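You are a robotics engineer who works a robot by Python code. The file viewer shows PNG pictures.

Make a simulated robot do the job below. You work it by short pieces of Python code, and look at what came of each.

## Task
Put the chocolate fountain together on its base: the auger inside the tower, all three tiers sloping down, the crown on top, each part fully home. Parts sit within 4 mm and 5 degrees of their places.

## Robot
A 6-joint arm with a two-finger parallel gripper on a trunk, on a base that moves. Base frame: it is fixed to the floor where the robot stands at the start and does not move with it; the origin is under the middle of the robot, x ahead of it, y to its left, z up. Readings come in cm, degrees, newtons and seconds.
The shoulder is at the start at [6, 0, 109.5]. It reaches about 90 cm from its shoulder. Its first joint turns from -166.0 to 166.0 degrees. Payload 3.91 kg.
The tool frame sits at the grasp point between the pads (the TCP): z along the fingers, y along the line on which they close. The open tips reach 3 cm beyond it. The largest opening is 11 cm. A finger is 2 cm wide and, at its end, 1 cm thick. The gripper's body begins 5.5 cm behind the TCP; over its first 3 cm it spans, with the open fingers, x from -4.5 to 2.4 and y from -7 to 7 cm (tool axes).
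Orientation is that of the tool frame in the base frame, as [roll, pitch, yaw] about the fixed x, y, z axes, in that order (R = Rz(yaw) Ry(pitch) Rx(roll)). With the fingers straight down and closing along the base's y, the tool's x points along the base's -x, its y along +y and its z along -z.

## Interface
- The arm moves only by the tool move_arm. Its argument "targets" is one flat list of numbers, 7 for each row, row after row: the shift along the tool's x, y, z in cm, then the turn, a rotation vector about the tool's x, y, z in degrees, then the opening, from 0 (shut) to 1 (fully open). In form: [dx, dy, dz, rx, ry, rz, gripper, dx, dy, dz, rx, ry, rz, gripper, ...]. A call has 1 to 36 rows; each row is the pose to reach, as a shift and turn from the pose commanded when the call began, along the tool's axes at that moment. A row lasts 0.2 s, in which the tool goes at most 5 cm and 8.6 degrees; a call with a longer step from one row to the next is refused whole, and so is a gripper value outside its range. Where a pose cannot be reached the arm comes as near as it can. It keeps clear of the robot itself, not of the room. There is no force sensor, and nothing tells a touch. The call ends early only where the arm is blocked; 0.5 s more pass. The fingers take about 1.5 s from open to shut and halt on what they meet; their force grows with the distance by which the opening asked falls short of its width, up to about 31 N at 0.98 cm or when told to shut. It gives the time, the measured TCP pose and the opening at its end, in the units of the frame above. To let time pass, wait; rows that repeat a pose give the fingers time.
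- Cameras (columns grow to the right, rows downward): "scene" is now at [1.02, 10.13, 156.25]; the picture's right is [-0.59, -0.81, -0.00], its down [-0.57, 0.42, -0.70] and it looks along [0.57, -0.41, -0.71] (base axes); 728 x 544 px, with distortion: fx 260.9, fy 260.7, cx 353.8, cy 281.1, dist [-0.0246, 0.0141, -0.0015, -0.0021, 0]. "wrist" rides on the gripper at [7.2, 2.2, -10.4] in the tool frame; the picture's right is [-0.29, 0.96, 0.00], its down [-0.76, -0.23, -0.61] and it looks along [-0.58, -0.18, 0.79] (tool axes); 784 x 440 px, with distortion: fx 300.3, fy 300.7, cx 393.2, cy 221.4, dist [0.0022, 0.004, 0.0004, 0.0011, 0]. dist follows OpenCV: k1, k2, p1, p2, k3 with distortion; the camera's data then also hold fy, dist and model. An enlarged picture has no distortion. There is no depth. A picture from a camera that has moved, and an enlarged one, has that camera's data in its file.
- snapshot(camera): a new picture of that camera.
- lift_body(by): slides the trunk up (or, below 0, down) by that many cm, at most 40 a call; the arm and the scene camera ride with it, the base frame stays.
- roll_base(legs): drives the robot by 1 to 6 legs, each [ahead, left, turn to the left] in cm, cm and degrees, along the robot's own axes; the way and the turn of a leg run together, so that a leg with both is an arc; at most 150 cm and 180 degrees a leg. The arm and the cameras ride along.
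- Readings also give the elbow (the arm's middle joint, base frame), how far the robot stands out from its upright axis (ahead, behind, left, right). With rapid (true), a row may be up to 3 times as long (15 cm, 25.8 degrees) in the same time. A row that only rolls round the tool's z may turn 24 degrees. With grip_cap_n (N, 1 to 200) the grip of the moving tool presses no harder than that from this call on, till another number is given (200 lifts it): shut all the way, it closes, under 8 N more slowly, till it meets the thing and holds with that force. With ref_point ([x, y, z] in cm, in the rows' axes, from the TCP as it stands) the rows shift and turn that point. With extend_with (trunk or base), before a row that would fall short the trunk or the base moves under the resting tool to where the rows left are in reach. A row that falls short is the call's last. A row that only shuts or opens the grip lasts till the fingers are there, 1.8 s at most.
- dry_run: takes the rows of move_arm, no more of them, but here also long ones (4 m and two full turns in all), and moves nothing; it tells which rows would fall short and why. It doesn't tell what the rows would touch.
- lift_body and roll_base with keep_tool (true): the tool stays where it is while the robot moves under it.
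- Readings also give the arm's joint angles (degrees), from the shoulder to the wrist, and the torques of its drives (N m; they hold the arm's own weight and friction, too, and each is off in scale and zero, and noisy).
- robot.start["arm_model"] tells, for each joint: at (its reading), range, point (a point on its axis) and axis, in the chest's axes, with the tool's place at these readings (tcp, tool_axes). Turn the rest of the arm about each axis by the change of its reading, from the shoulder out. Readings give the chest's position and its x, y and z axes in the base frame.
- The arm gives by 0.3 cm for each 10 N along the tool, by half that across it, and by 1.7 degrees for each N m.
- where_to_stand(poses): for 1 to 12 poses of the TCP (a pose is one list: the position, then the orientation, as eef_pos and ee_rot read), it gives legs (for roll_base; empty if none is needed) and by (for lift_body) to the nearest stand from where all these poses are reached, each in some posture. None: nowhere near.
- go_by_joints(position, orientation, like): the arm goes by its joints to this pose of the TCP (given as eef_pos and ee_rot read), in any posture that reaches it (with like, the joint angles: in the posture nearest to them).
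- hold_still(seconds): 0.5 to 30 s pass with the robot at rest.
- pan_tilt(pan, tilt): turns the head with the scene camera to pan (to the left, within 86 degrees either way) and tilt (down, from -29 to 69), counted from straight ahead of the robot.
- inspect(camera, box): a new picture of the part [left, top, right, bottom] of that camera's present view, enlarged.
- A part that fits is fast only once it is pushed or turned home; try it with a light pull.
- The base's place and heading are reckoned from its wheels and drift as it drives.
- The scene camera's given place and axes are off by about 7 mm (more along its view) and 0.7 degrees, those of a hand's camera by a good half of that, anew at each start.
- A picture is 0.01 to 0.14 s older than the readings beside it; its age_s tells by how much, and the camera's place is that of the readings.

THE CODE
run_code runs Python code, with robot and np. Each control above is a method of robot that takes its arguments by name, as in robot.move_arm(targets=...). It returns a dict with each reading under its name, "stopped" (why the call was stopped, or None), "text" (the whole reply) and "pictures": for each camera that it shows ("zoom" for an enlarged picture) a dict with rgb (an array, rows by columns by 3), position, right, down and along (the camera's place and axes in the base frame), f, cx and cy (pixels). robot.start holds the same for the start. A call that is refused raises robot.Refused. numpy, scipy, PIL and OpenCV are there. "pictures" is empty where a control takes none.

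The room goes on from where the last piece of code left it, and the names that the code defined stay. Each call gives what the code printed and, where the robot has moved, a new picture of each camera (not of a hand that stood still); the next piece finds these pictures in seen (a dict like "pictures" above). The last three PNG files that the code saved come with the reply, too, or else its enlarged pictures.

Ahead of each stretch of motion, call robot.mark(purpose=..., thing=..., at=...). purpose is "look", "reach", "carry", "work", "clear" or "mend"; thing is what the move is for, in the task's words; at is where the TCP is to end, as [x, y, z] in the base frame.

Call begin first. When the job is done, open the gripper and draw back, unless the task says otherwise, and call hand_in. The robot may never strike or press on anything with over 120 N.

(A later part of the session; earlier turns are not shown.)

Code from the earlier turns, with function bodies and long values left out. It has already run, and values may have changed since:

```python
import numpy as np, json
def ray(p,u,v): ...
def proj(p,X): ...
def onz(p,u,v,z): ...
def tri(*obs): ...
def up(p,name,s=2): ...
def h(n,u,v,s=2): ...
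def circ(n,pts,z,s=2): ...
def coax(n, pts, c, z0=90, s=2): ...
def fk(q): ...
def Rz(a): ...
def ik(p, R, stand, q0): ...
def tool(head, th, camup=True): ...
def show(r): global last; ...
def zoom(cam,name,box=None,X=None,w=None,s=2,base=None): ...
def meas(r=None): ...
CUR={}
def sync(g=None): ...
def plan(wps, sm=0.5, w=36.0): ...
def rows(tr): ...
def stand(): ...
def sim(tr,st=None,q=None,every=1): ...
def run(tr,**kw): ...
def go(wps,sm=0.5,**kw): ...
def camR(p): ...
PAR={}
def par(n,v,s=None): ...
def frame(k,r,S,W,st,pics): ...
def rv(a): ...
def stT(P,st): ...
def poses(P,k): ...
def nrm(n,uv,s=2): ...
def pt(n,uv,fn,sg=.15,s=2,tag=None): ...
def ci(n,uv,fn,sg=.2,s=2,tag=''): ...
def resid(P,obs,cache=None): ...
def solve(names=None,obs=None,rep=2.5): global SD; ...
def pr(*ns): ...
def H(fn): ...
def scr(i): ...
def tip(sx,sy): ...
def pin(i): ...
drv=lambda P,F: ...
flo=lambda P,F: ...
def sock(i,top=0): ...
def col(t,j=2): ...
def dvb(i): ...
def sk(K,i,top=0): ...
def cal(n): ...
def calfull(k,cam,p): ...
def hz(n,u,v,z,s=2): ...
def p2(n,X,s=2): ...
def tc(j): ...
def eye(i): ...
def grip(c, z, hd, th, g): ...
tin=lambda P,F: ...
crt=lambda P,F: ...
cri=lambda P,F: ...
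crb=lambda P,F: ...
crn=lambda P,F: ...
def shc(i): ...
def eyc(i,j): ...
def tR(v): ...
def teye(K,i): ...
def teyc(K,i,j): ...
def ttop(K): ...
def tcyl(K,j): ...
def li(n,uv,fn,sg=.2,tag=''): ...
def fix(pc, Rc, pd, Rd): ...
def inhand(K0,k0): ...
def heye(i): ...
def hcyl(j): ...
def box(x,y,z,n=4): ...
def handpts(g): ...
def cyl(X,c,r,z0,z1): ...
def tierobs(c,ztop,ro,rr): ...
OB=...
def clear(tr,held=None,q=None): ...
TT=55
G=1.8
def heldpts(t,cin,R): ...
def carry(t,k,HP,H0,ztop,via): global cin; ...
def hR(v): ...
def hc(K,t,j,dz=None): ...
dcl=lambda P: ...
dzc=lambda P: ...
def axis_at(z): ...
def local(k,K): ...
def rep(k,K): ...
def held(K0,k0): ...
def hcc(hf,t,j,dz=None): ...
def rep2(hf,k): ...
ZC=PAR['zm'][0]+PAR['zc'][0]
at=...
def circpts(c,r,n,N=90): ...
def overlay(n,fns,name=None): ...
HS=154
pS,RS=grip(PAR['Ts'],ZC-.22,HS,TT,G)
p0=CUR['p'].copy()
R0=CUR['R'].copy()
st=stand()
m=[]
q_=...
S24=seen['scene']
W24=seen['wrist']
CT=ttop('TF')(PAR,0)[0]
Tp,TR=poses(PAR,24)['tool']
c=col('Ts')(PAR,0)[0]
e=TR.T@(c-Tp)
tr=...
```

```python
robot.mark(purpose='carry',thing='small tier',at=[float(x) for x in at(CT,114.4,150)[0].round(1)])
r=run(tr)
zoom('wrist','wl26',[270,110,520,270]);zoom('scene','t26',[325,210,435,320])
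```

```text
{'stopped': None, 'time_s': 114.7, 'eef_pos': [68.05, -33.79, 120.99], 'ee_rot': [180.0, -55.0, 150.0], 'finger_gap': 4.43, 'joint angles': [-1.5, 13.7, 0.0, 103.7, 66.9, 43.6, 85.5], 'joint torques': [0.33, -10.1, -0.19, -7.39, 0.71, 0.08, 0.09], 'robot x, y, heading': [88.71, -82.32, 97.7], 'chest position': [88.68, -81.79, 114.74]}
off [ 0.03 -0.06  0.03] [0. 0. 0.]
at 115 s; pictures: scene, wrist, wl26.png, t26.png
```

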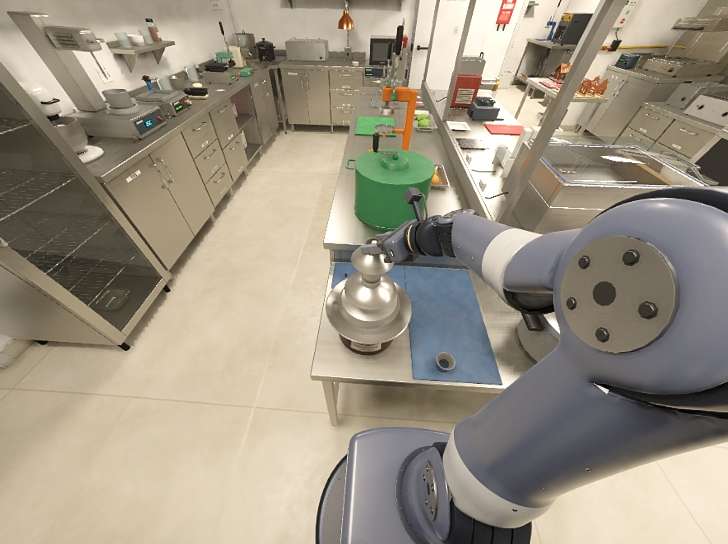

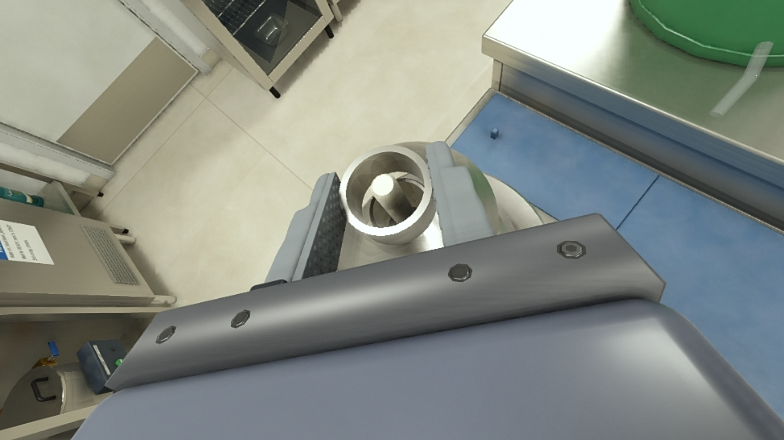

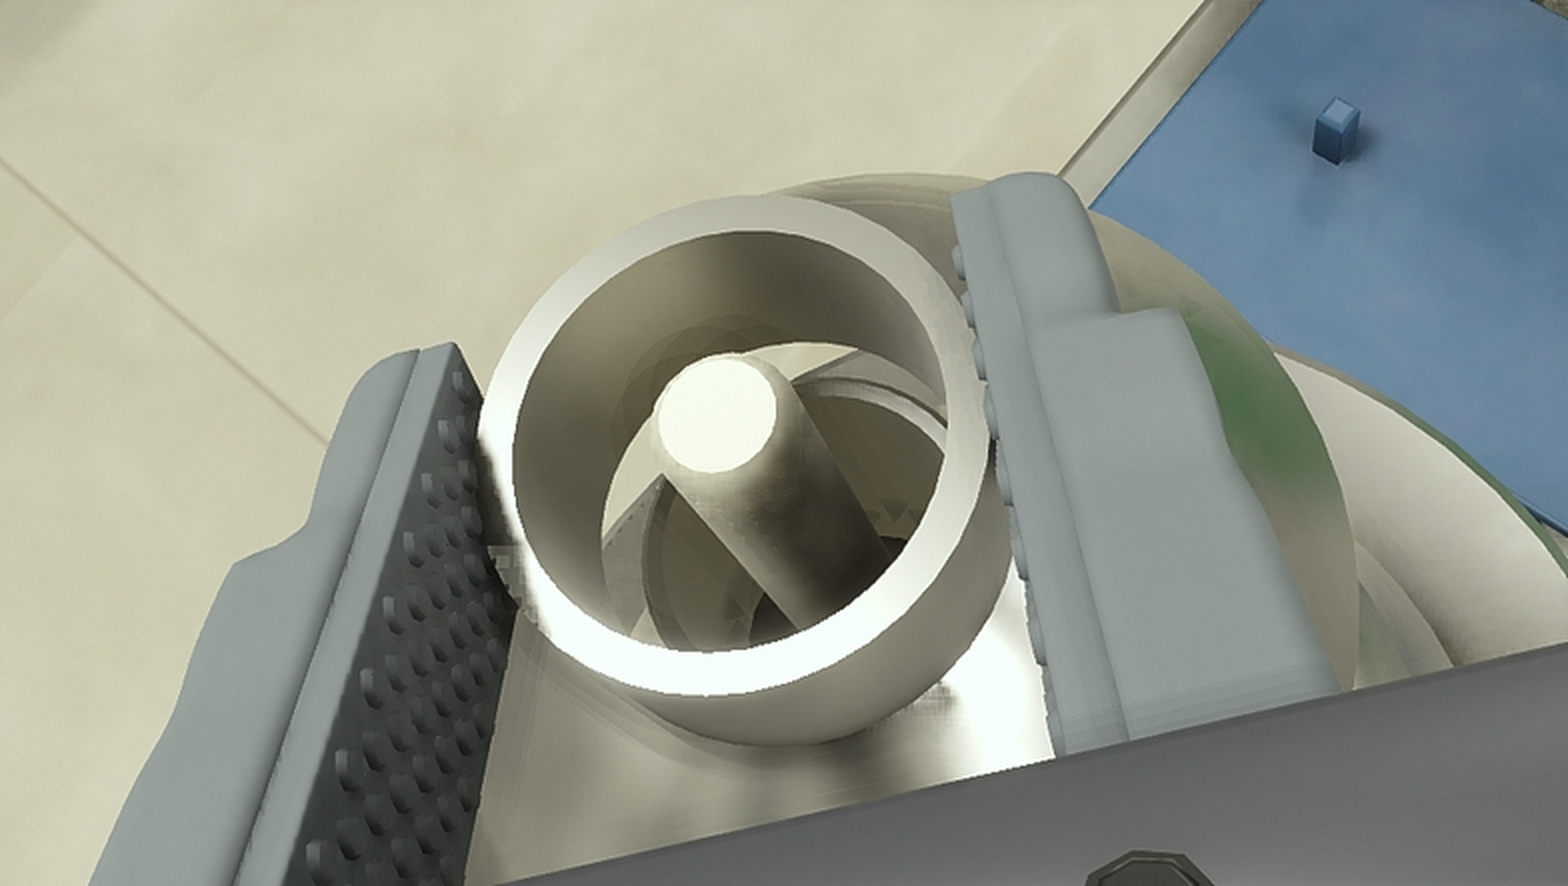

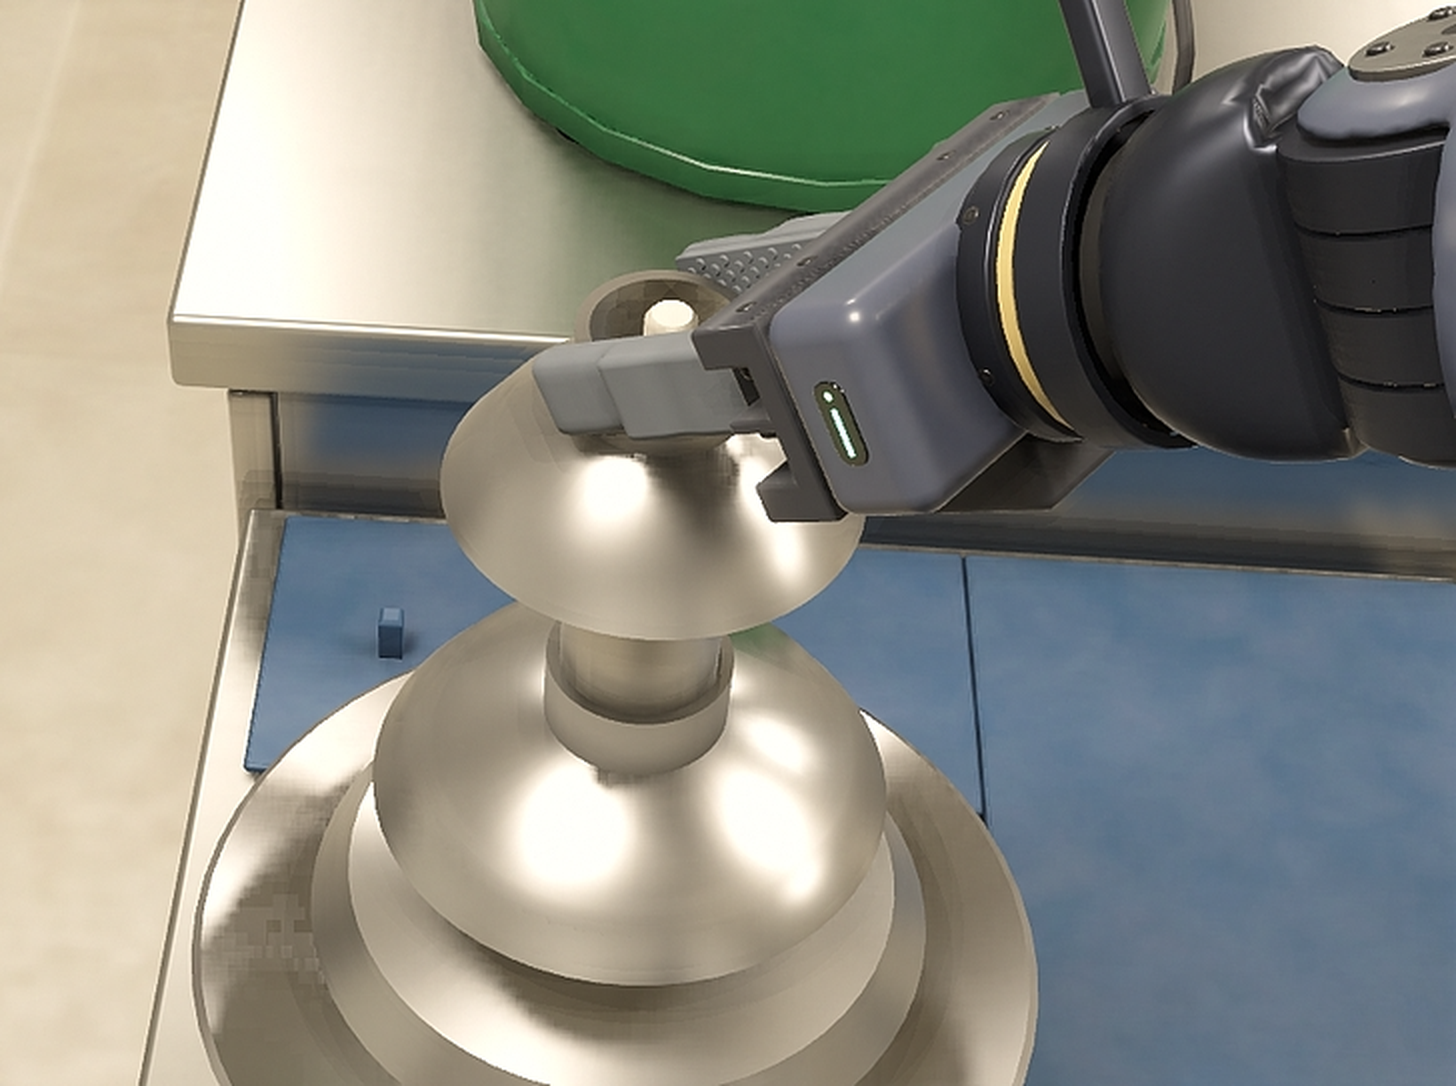

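```python
S26=seen['scene'];W26=seen['wrist'];frame(26,last,S26,W26,2,['wl26','t26'])
K='S_26';par(K,[*CT[:2],120.1,0,0],[1,1,1,.5,.5])
ci('wl26',[(512,460),(755,231),(946,420),(703,652)],hc(K,'Ts',3),.4);ci('wl26',[(700,696),(760,194)],hc(K,'Ts',2),.5);ci('wl26',[(601,540),(808,342)],hc(K,'Ts',3,dcl),.4)
ci('t26',[(440,480),(662,640),(500,590),(820,595)],hc(K,'Ts',4,dzc),.25)
ci('wl26',[(662,565),(830,396),(930,436)],ttop('TF'),.5);pt('wl26',(717,415),'At',.4);pt('t26',(672,311),'At',.3)
solve();rep(26,K);c=PAR[K][:3].copy();b=c-hR(PAR[K])[:,2]*PAR['cl'][0];d=(axis_at(b[2])-b)[:2]
p0=CUR['p'].copy();zseat=PAR['TF'][2]+PAR['Tz'][2]+PAR['cl'][0]
if np.linalg.norm(d)<.25:
    r=go([(p0+[*d,-.45],None,0,1.8),(p0+[*d,-1.7],None,0,2)],sm=.3)
    if abs(meas()[0][2]-CUR['p'][2])<.2:
        robot.mark(purpose='work',thing='small tier',at=[float(x) for x in (p0+[*d,zseat-c[2]]).round(1)])
        r=go([(p0+[*d,zseat-c[2]+.8],None,0,4),(p0+[*d,zseat-c[2]-.28],None,0,2)],sm=.3)
    print(meas()[0]-p0,zseat-c[2])
    zoom('wrist','wl27',[270,90,520,270]);zoom('scene','t27',[325,230,435,340])
```

```text
it 2 rms 0.44
  big we10  [-0.3 -3.2]
  big wt15  [-0.6  2.7]
S_26 [ 66.76 -33.11 120.08   0.04   0.16] +- [0.04 0.03 0.08 0.35 0.38] 
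 bottom off [-0.02 -0.1   0.  ] z 117.78 in hand [ 0.08 -0.02  1.71] [ 0.82  0.   -0.58]
{'stopped': None, 'time_s': 116.2, 'eef_pos': [68.03, -33.71, 119.23], 'ee_rot': [180.0, -55.0, 150.0], 'finger_gap': 4.43, 'joint angles': [-1.2, 15.4, 0.0, 104.9, 69.9, 42.8, 81.2], 'joint torques': [0.43, -10.92, -0.2, -6.75, 0.67, -0.04, 0.0], 'robot x, y, heading': [88.71, -82.32, 97.7], 'chest position': [88.67, -81.79, 114.74]}
off [-0.01 -0.09 -0.03] [0. 0. 0.]
{'stopped': None, 'time_s': 118.2, 'eef_pos': [68.12, -33.68, 115.42], 'ee_rot': [-179.7, -55.1, 149.7], 'finger_gap': 4.43, 'joint angles': [-1.1, 20.1, 0.0, 107.8, 78.2, 40.9, 70.3], 'joint torques': [0.89, -7.06, -0.12, -3.61, -0.29, -0.7, -0.16], 'robot x, y, heading': [88.7, -82.32, 97.7], 'chest position': [88.72, -81.9, 114.79]}
off [ 0.08 -0.06  0.46] [-0.1   0.17 -0.05]
[ 0.1   0.05 -5.54] -5.718157352613261
at 118 s; pictures: scene, wrist, wl27.png, t27.png
```

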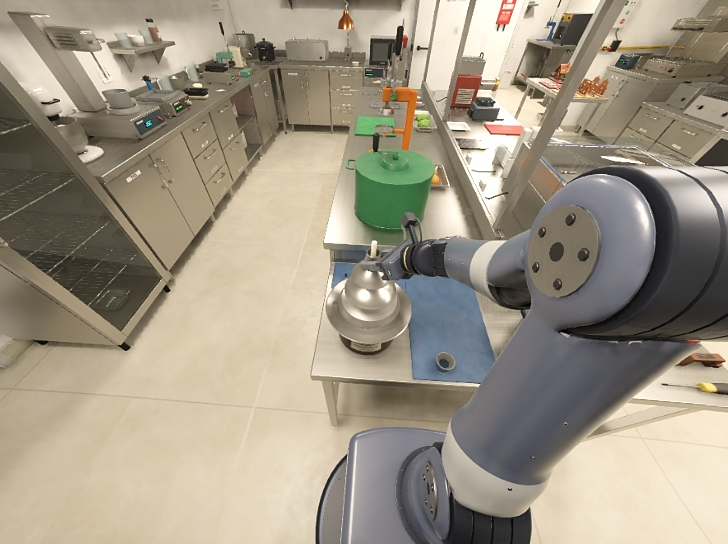

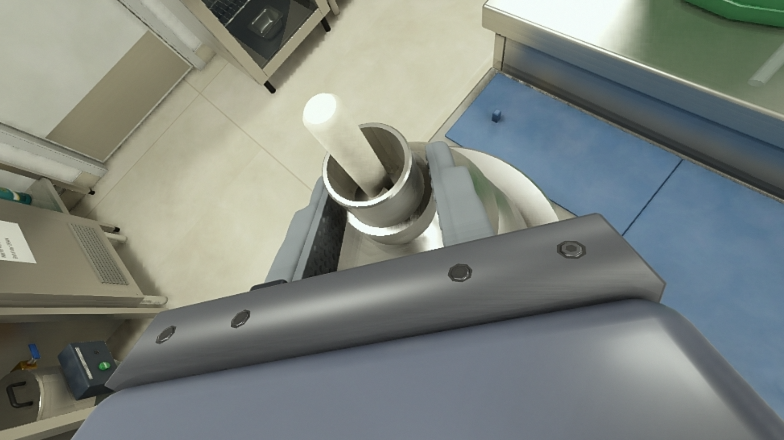

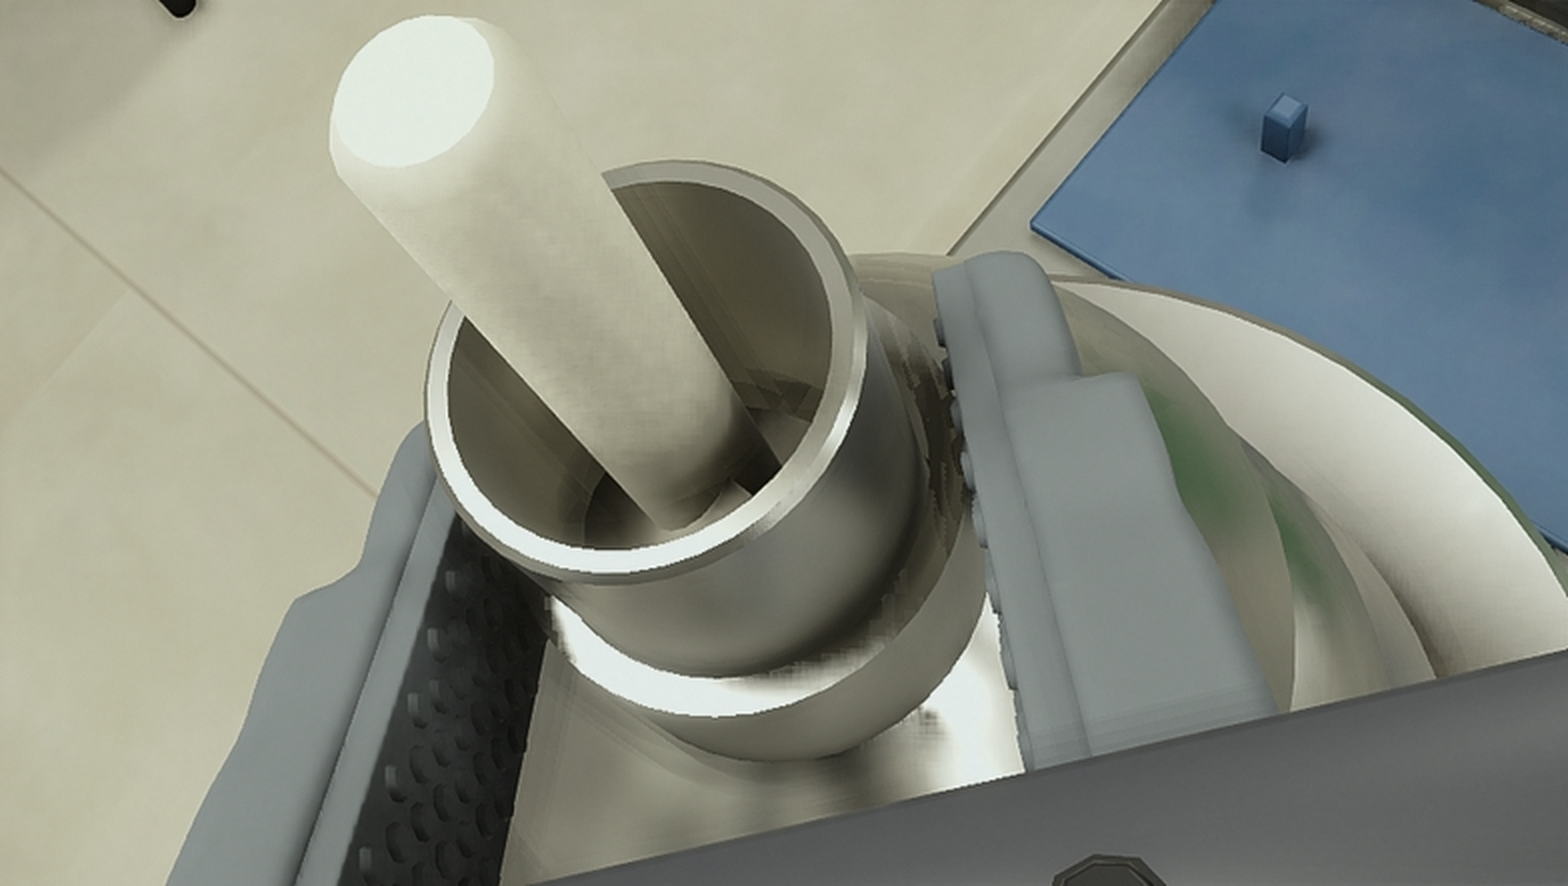

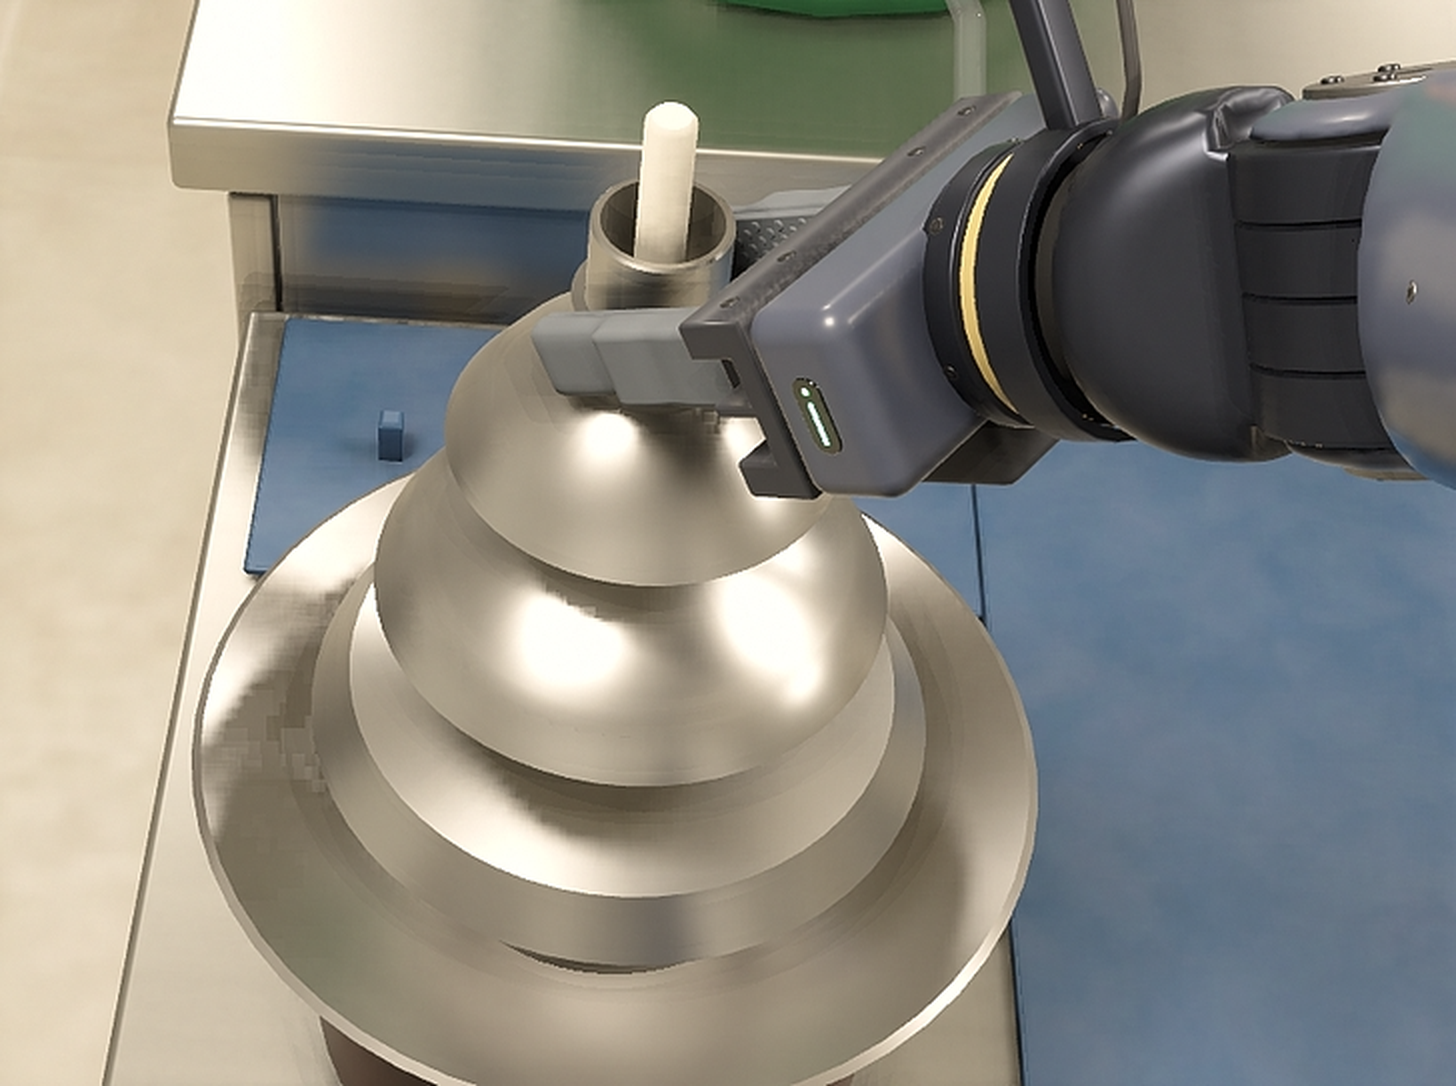

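```python
OB['S']=tierobs(CT[:2],114.5,2.27,5.5)
robot.mark(purpose='clear',thing='small tier',at=[73,-36.5,119])
r=go([(CUR['p']+[0,0,.5],None,7.5,2)],sm=.2)
pr('Cr');TC_=35;HC=112
zr=PAR['zm'][0]+PAR['Cr'][2]
pC,RC=grip(PAR['Cr'],zr-.15,HC,TC_,1.3)
p0=CUR['p'].copy();R0=CUR['R'].copy()
tr=plan([(p0-R0[:,2]*6.5,None,8,11),(np.array([84,-39,114.]),tool(135,47),8.4,17),(pC+[-1,0,13],tool(HC+3,TC_+1),8.4,19),(pC+[0,0,4.5],RC,8.4,13),(pC,RC,8.4,7)])
q=clear(tr);sim(tr,every=5)
print(robot.dry_run(targets=rows(tr))['text'])
```

```text
{'stopped': None, 'time_s': 120.4, 'eef_pos': [68.07, -33.62, 115.49], 'ee_rot': [179.5, -55.1, 150.3], 'finger_gap': 7.48, 'joint angles': [-1.3, 19.7, 0.0, 107.8, 77.7, 40.6, 70.7], 'joint torques': [-0.1, -11.66, -0.22, -6.33, 0.57, 0.2, 0.07], 'robot x, y, heading': [88.71, -82.32, 97.7], 'chest position': [88.79, -81.85, 114.8]}
off [0.03 0.   0.03] [ 0.3  -0.06 -0.11]
Cr [ 93.27 -40.64   3.6    2.91   2.67   2.24   1.76   1.55] +- [0.03 0.03 0.06 0.02 0.02 0.03 0.11 0.02]
21 rows, max dq 12 end q [ 31.  61. 122. 138.  37.  -3.] {('fing', 'tower'): (1.84, 0), ('fing', 'S'): (1.19, 0), ('fing', 'crown'): (1.23, 20), ('fing', 'table'): (1.38, 20)}
0 [ 68.4 -33.8 115.7] [ -1.  19. 108.  77.  41.  71.] dq 1.0 el [ 87. -67. 150.] wr [ 83. -42. 127.]  
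5 [ 77.7 -37.5 116.9] [ 13.  10. 115.  67.  47.  76.] dq 4.0 el [ 88. -73. 151.] wr [ 91. -47. 130.]  
10 [ 88.9 -40.3 104.8] [ 27.  20. 126.  80.  32.  58.] dq 7.0 el [ 91. -67. 150.] wr [ 96. -51. 120.]  
15 [ 93.4 -41.3  90.7] [ 30.  49. 126. 128.  31.   8.] dq 7.0 el [ 98. -53. 141.] wr [ 98. -52. 107.]  
20 [ 93.5 -41.3  85. ] [ 31.  61. 122. 138.  37.  -3.] dq 1.0 el [100. -48. 135.] wr [ 98. -52. 102.]  
every row is in reach
at 120 s; pictures: scene, wrist
```

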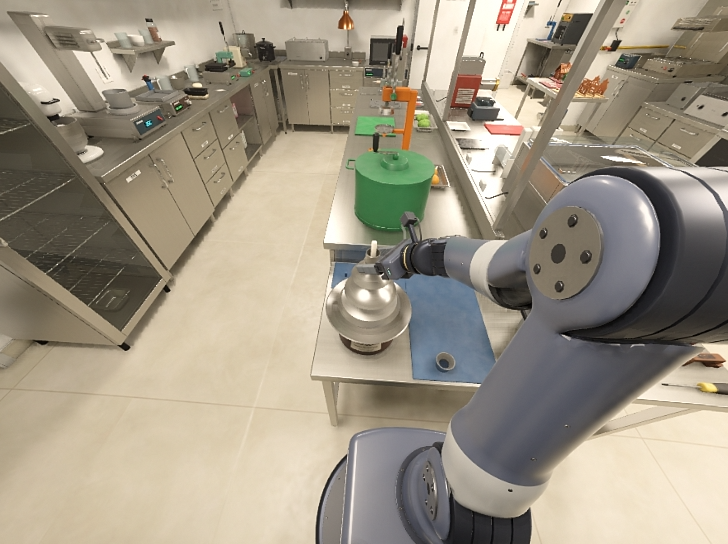

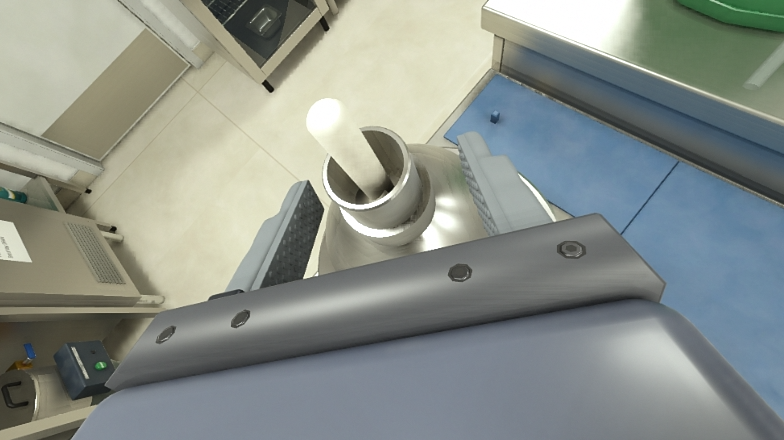

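```python
S28=seen['scene'];W28=seen['wrist'];zoom('wrist','wl28',[270,90,520,270]);frame(28,last,S28,W28,2,['wl28'])
robot.mark(purpose='reach',thing='crown',at=[float(x) for x in pC.round(1)])
r=run(tr)
zoom('wrist','wl29',[270,110,520,270]);zoom('scene','t29',[325,230,435,340])
```

```text
{'stopped': None, 'time_s': 125.7, 'eef_pos': [93.59, -41.25, 85.02], 'ee_rot': [179.9, -35.2, 112.3], 'finger_gap': 8.37, 'joint angles': [30.6, 60.9, 0.0, 121.9, 137.5, 37.2, -3.2], 'joint torques': [-0.64, -15.92, -0.43, 0.29, 0.04, 0.57, 0.08], 'robot x, y, heading': [88.71, -82.32, 97.7], 'chest position': [88.84, -81.88, 114.67]}
off [0.04 0.08 0.06] [ 0.22 -0.    0.24]
at 126 s; pictures: scene, wrist, wl28.png, wl29.png, t29.png
```

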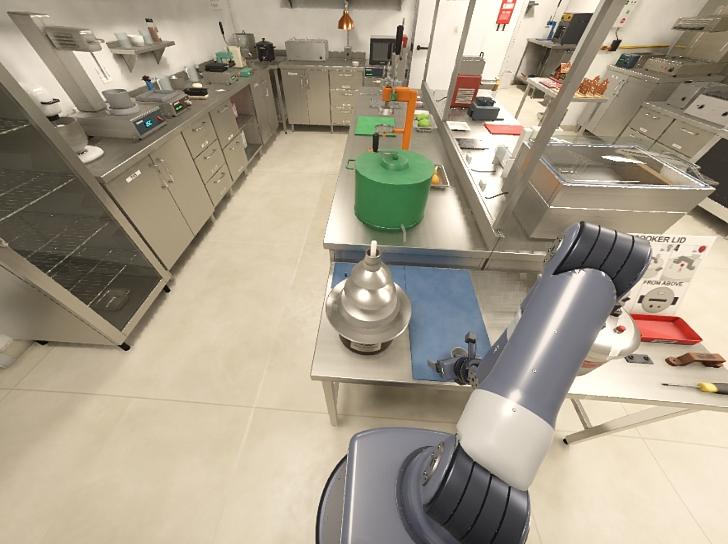

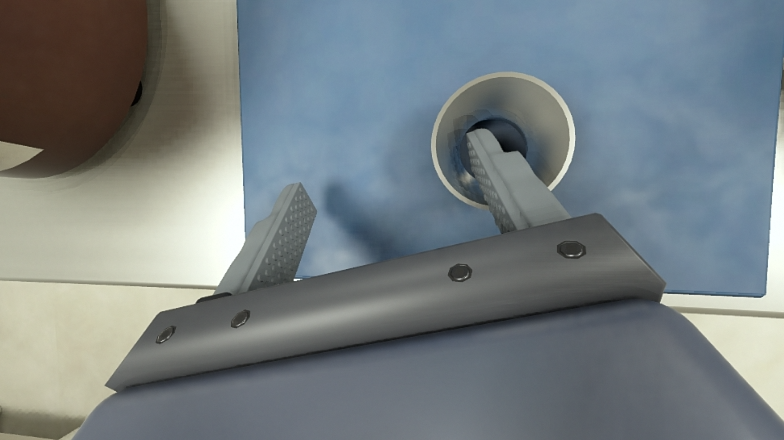

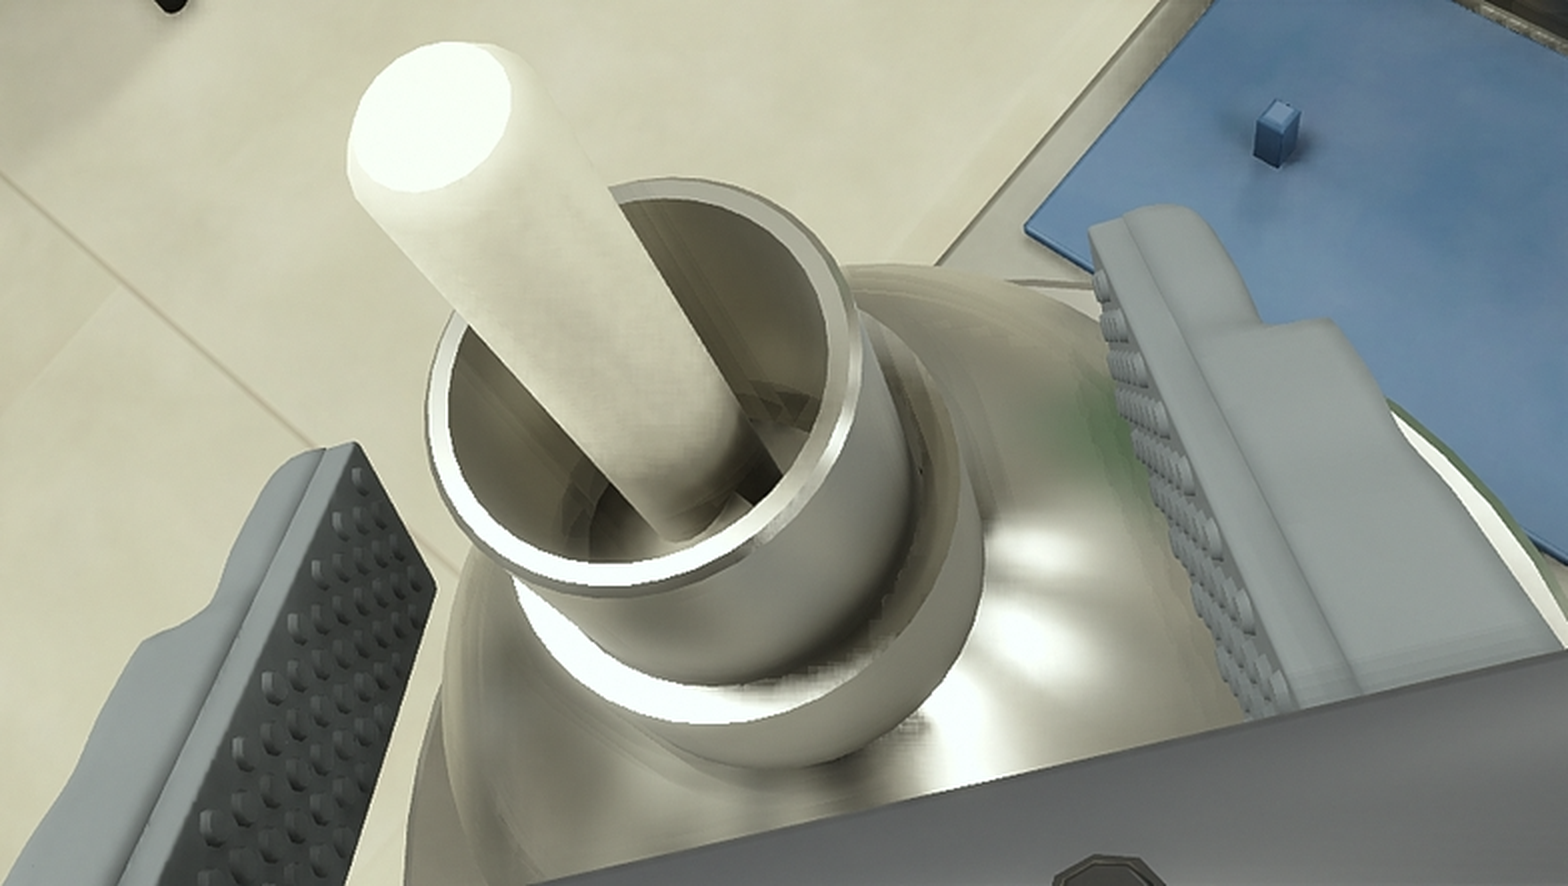

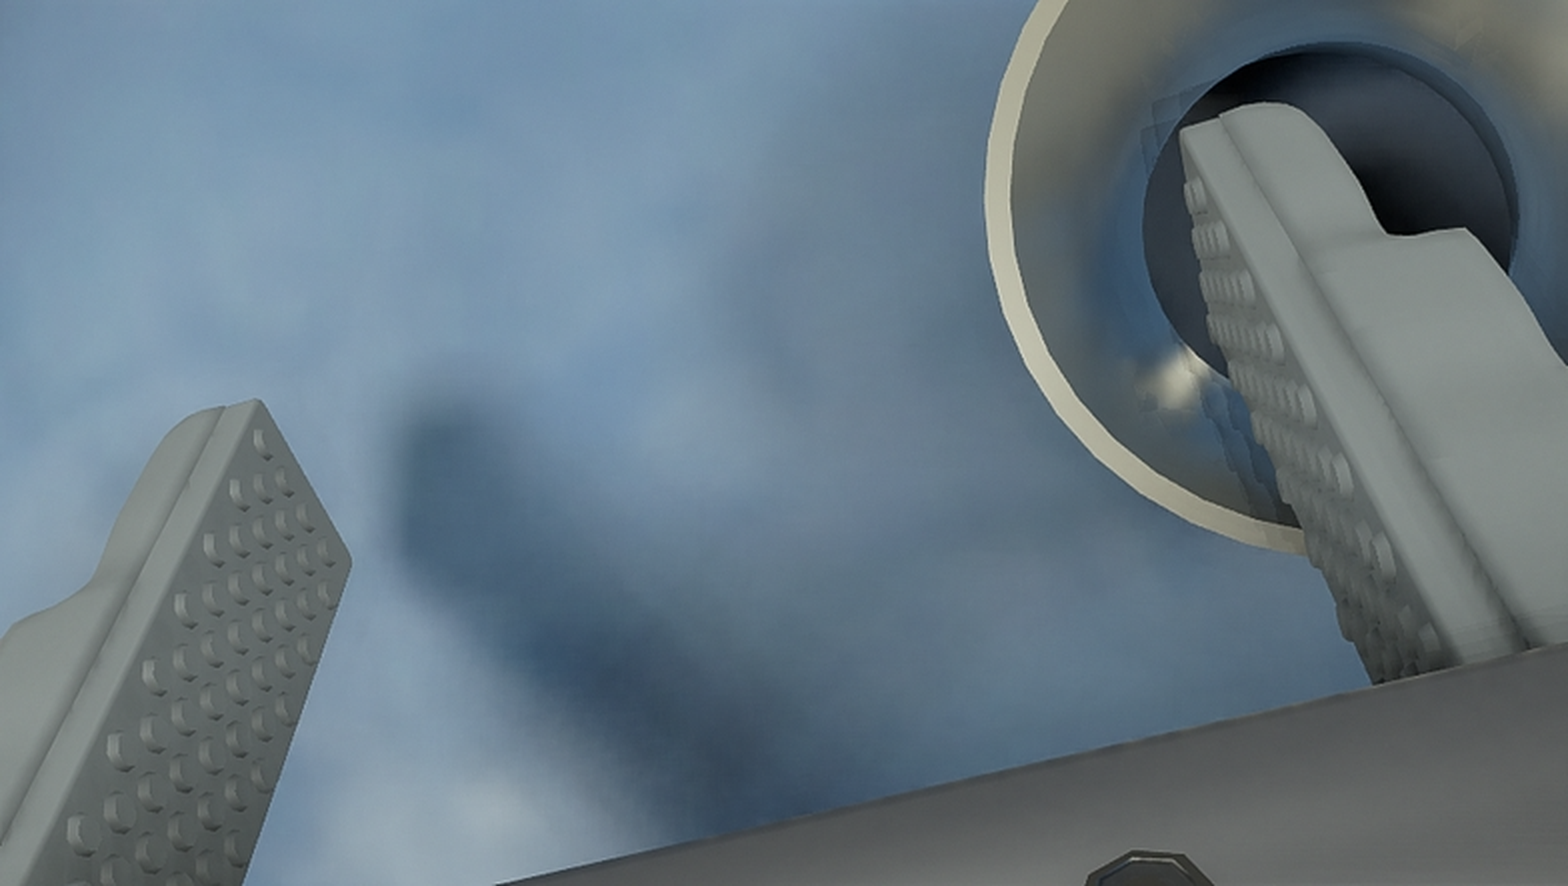

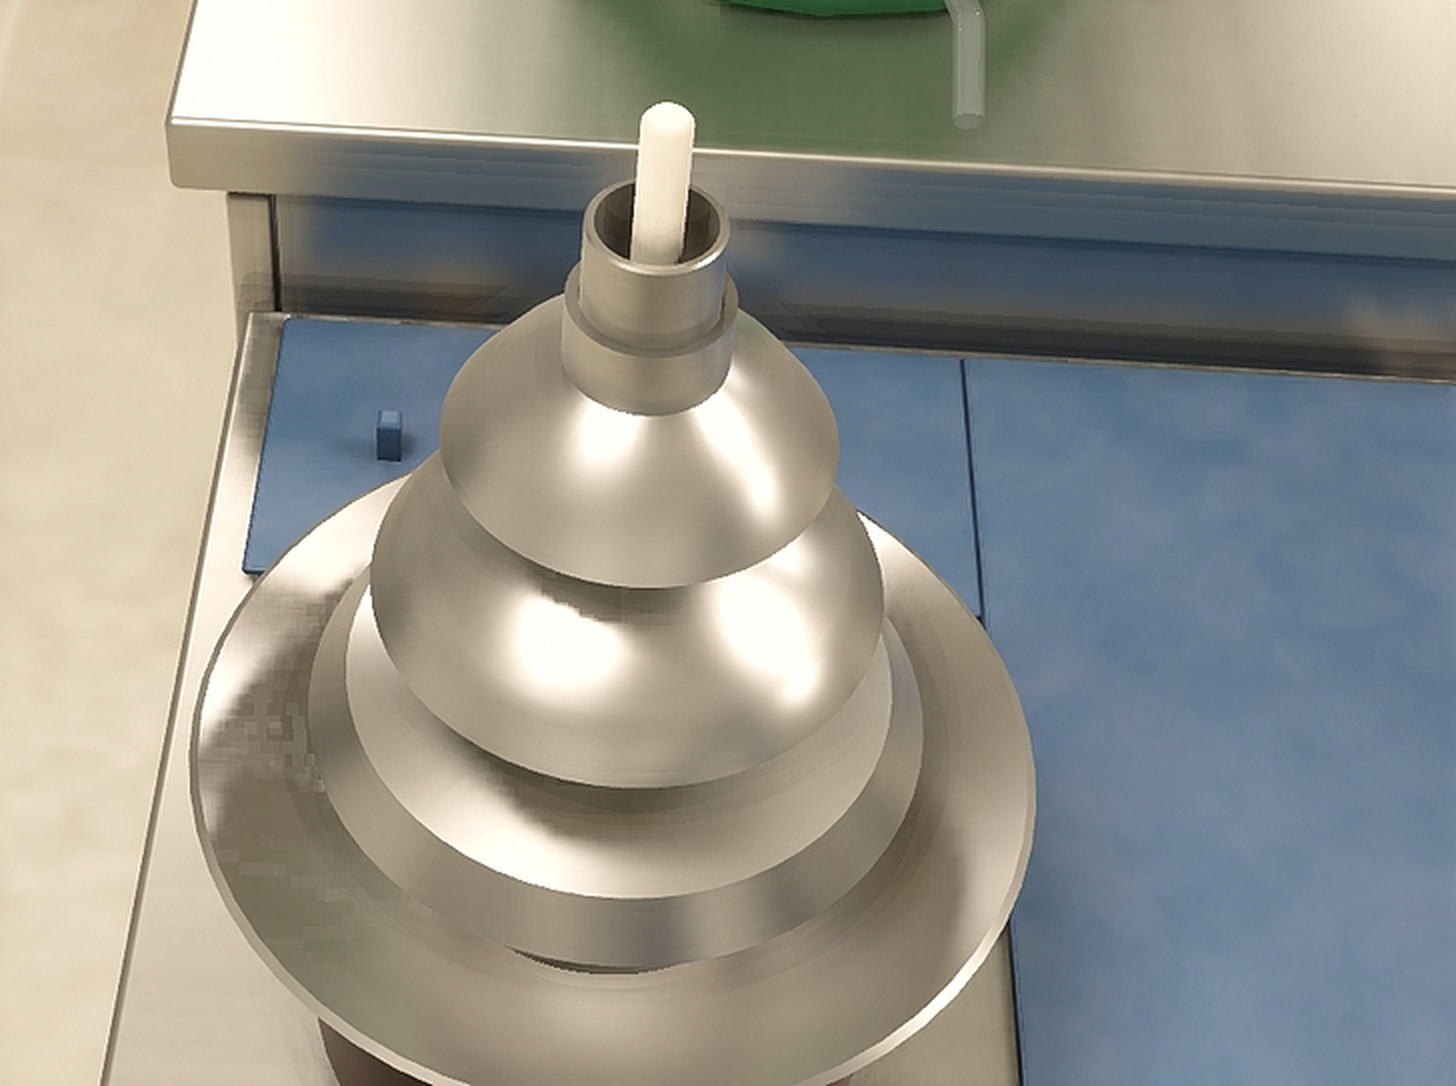

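```python
S29=seen['scene'];W29=seen['wrist']
zoom('wrist','wc29',[390,55,620,225]);zoom('scene','c29',[415,325,495,390]);zoom('scene','m29',[300,230,520,400]);frame(29,last,S29,W29,2,['wl29','t29','wc29','c29','m29'])
print(last['text'])
```

```text
time_s: 125.7
eef_pos: [93.59, -41.25, 85.02]
ee_rot: [179.9, -35.2, 112.3]
finger_gap: 8.37
joint angles: [30.6, 60.9, 0.0, 121.9, 137.5, 37.2, -3.2]
joint torques: [-0.64, -15.92, -0.43, 0.29, 0.04, 0.57, 0.08]
elbow: [99.88, -48.23, 134.88]
joints allow a turn about the tool's z of: [170.0, -170.0]
trunk travel left (down, up): [-58.8, 0.2]
robot x, y, heading: [88.71, -82.32, 97.7]
stands out: [43.4, 29.6, 29.6, 29.6]
chest position: [88.84, -81.88, 114.67]
chest axes: [[-0.1335, 0.991, -0.0006], [-0.991, -0.1335, 0.0001], [0.0, 0.0006, 1.0]]
head pan, tilt: [4.9, 48.1]
at 126 s; pictures: wc29.png, c29.png, m29.png
```

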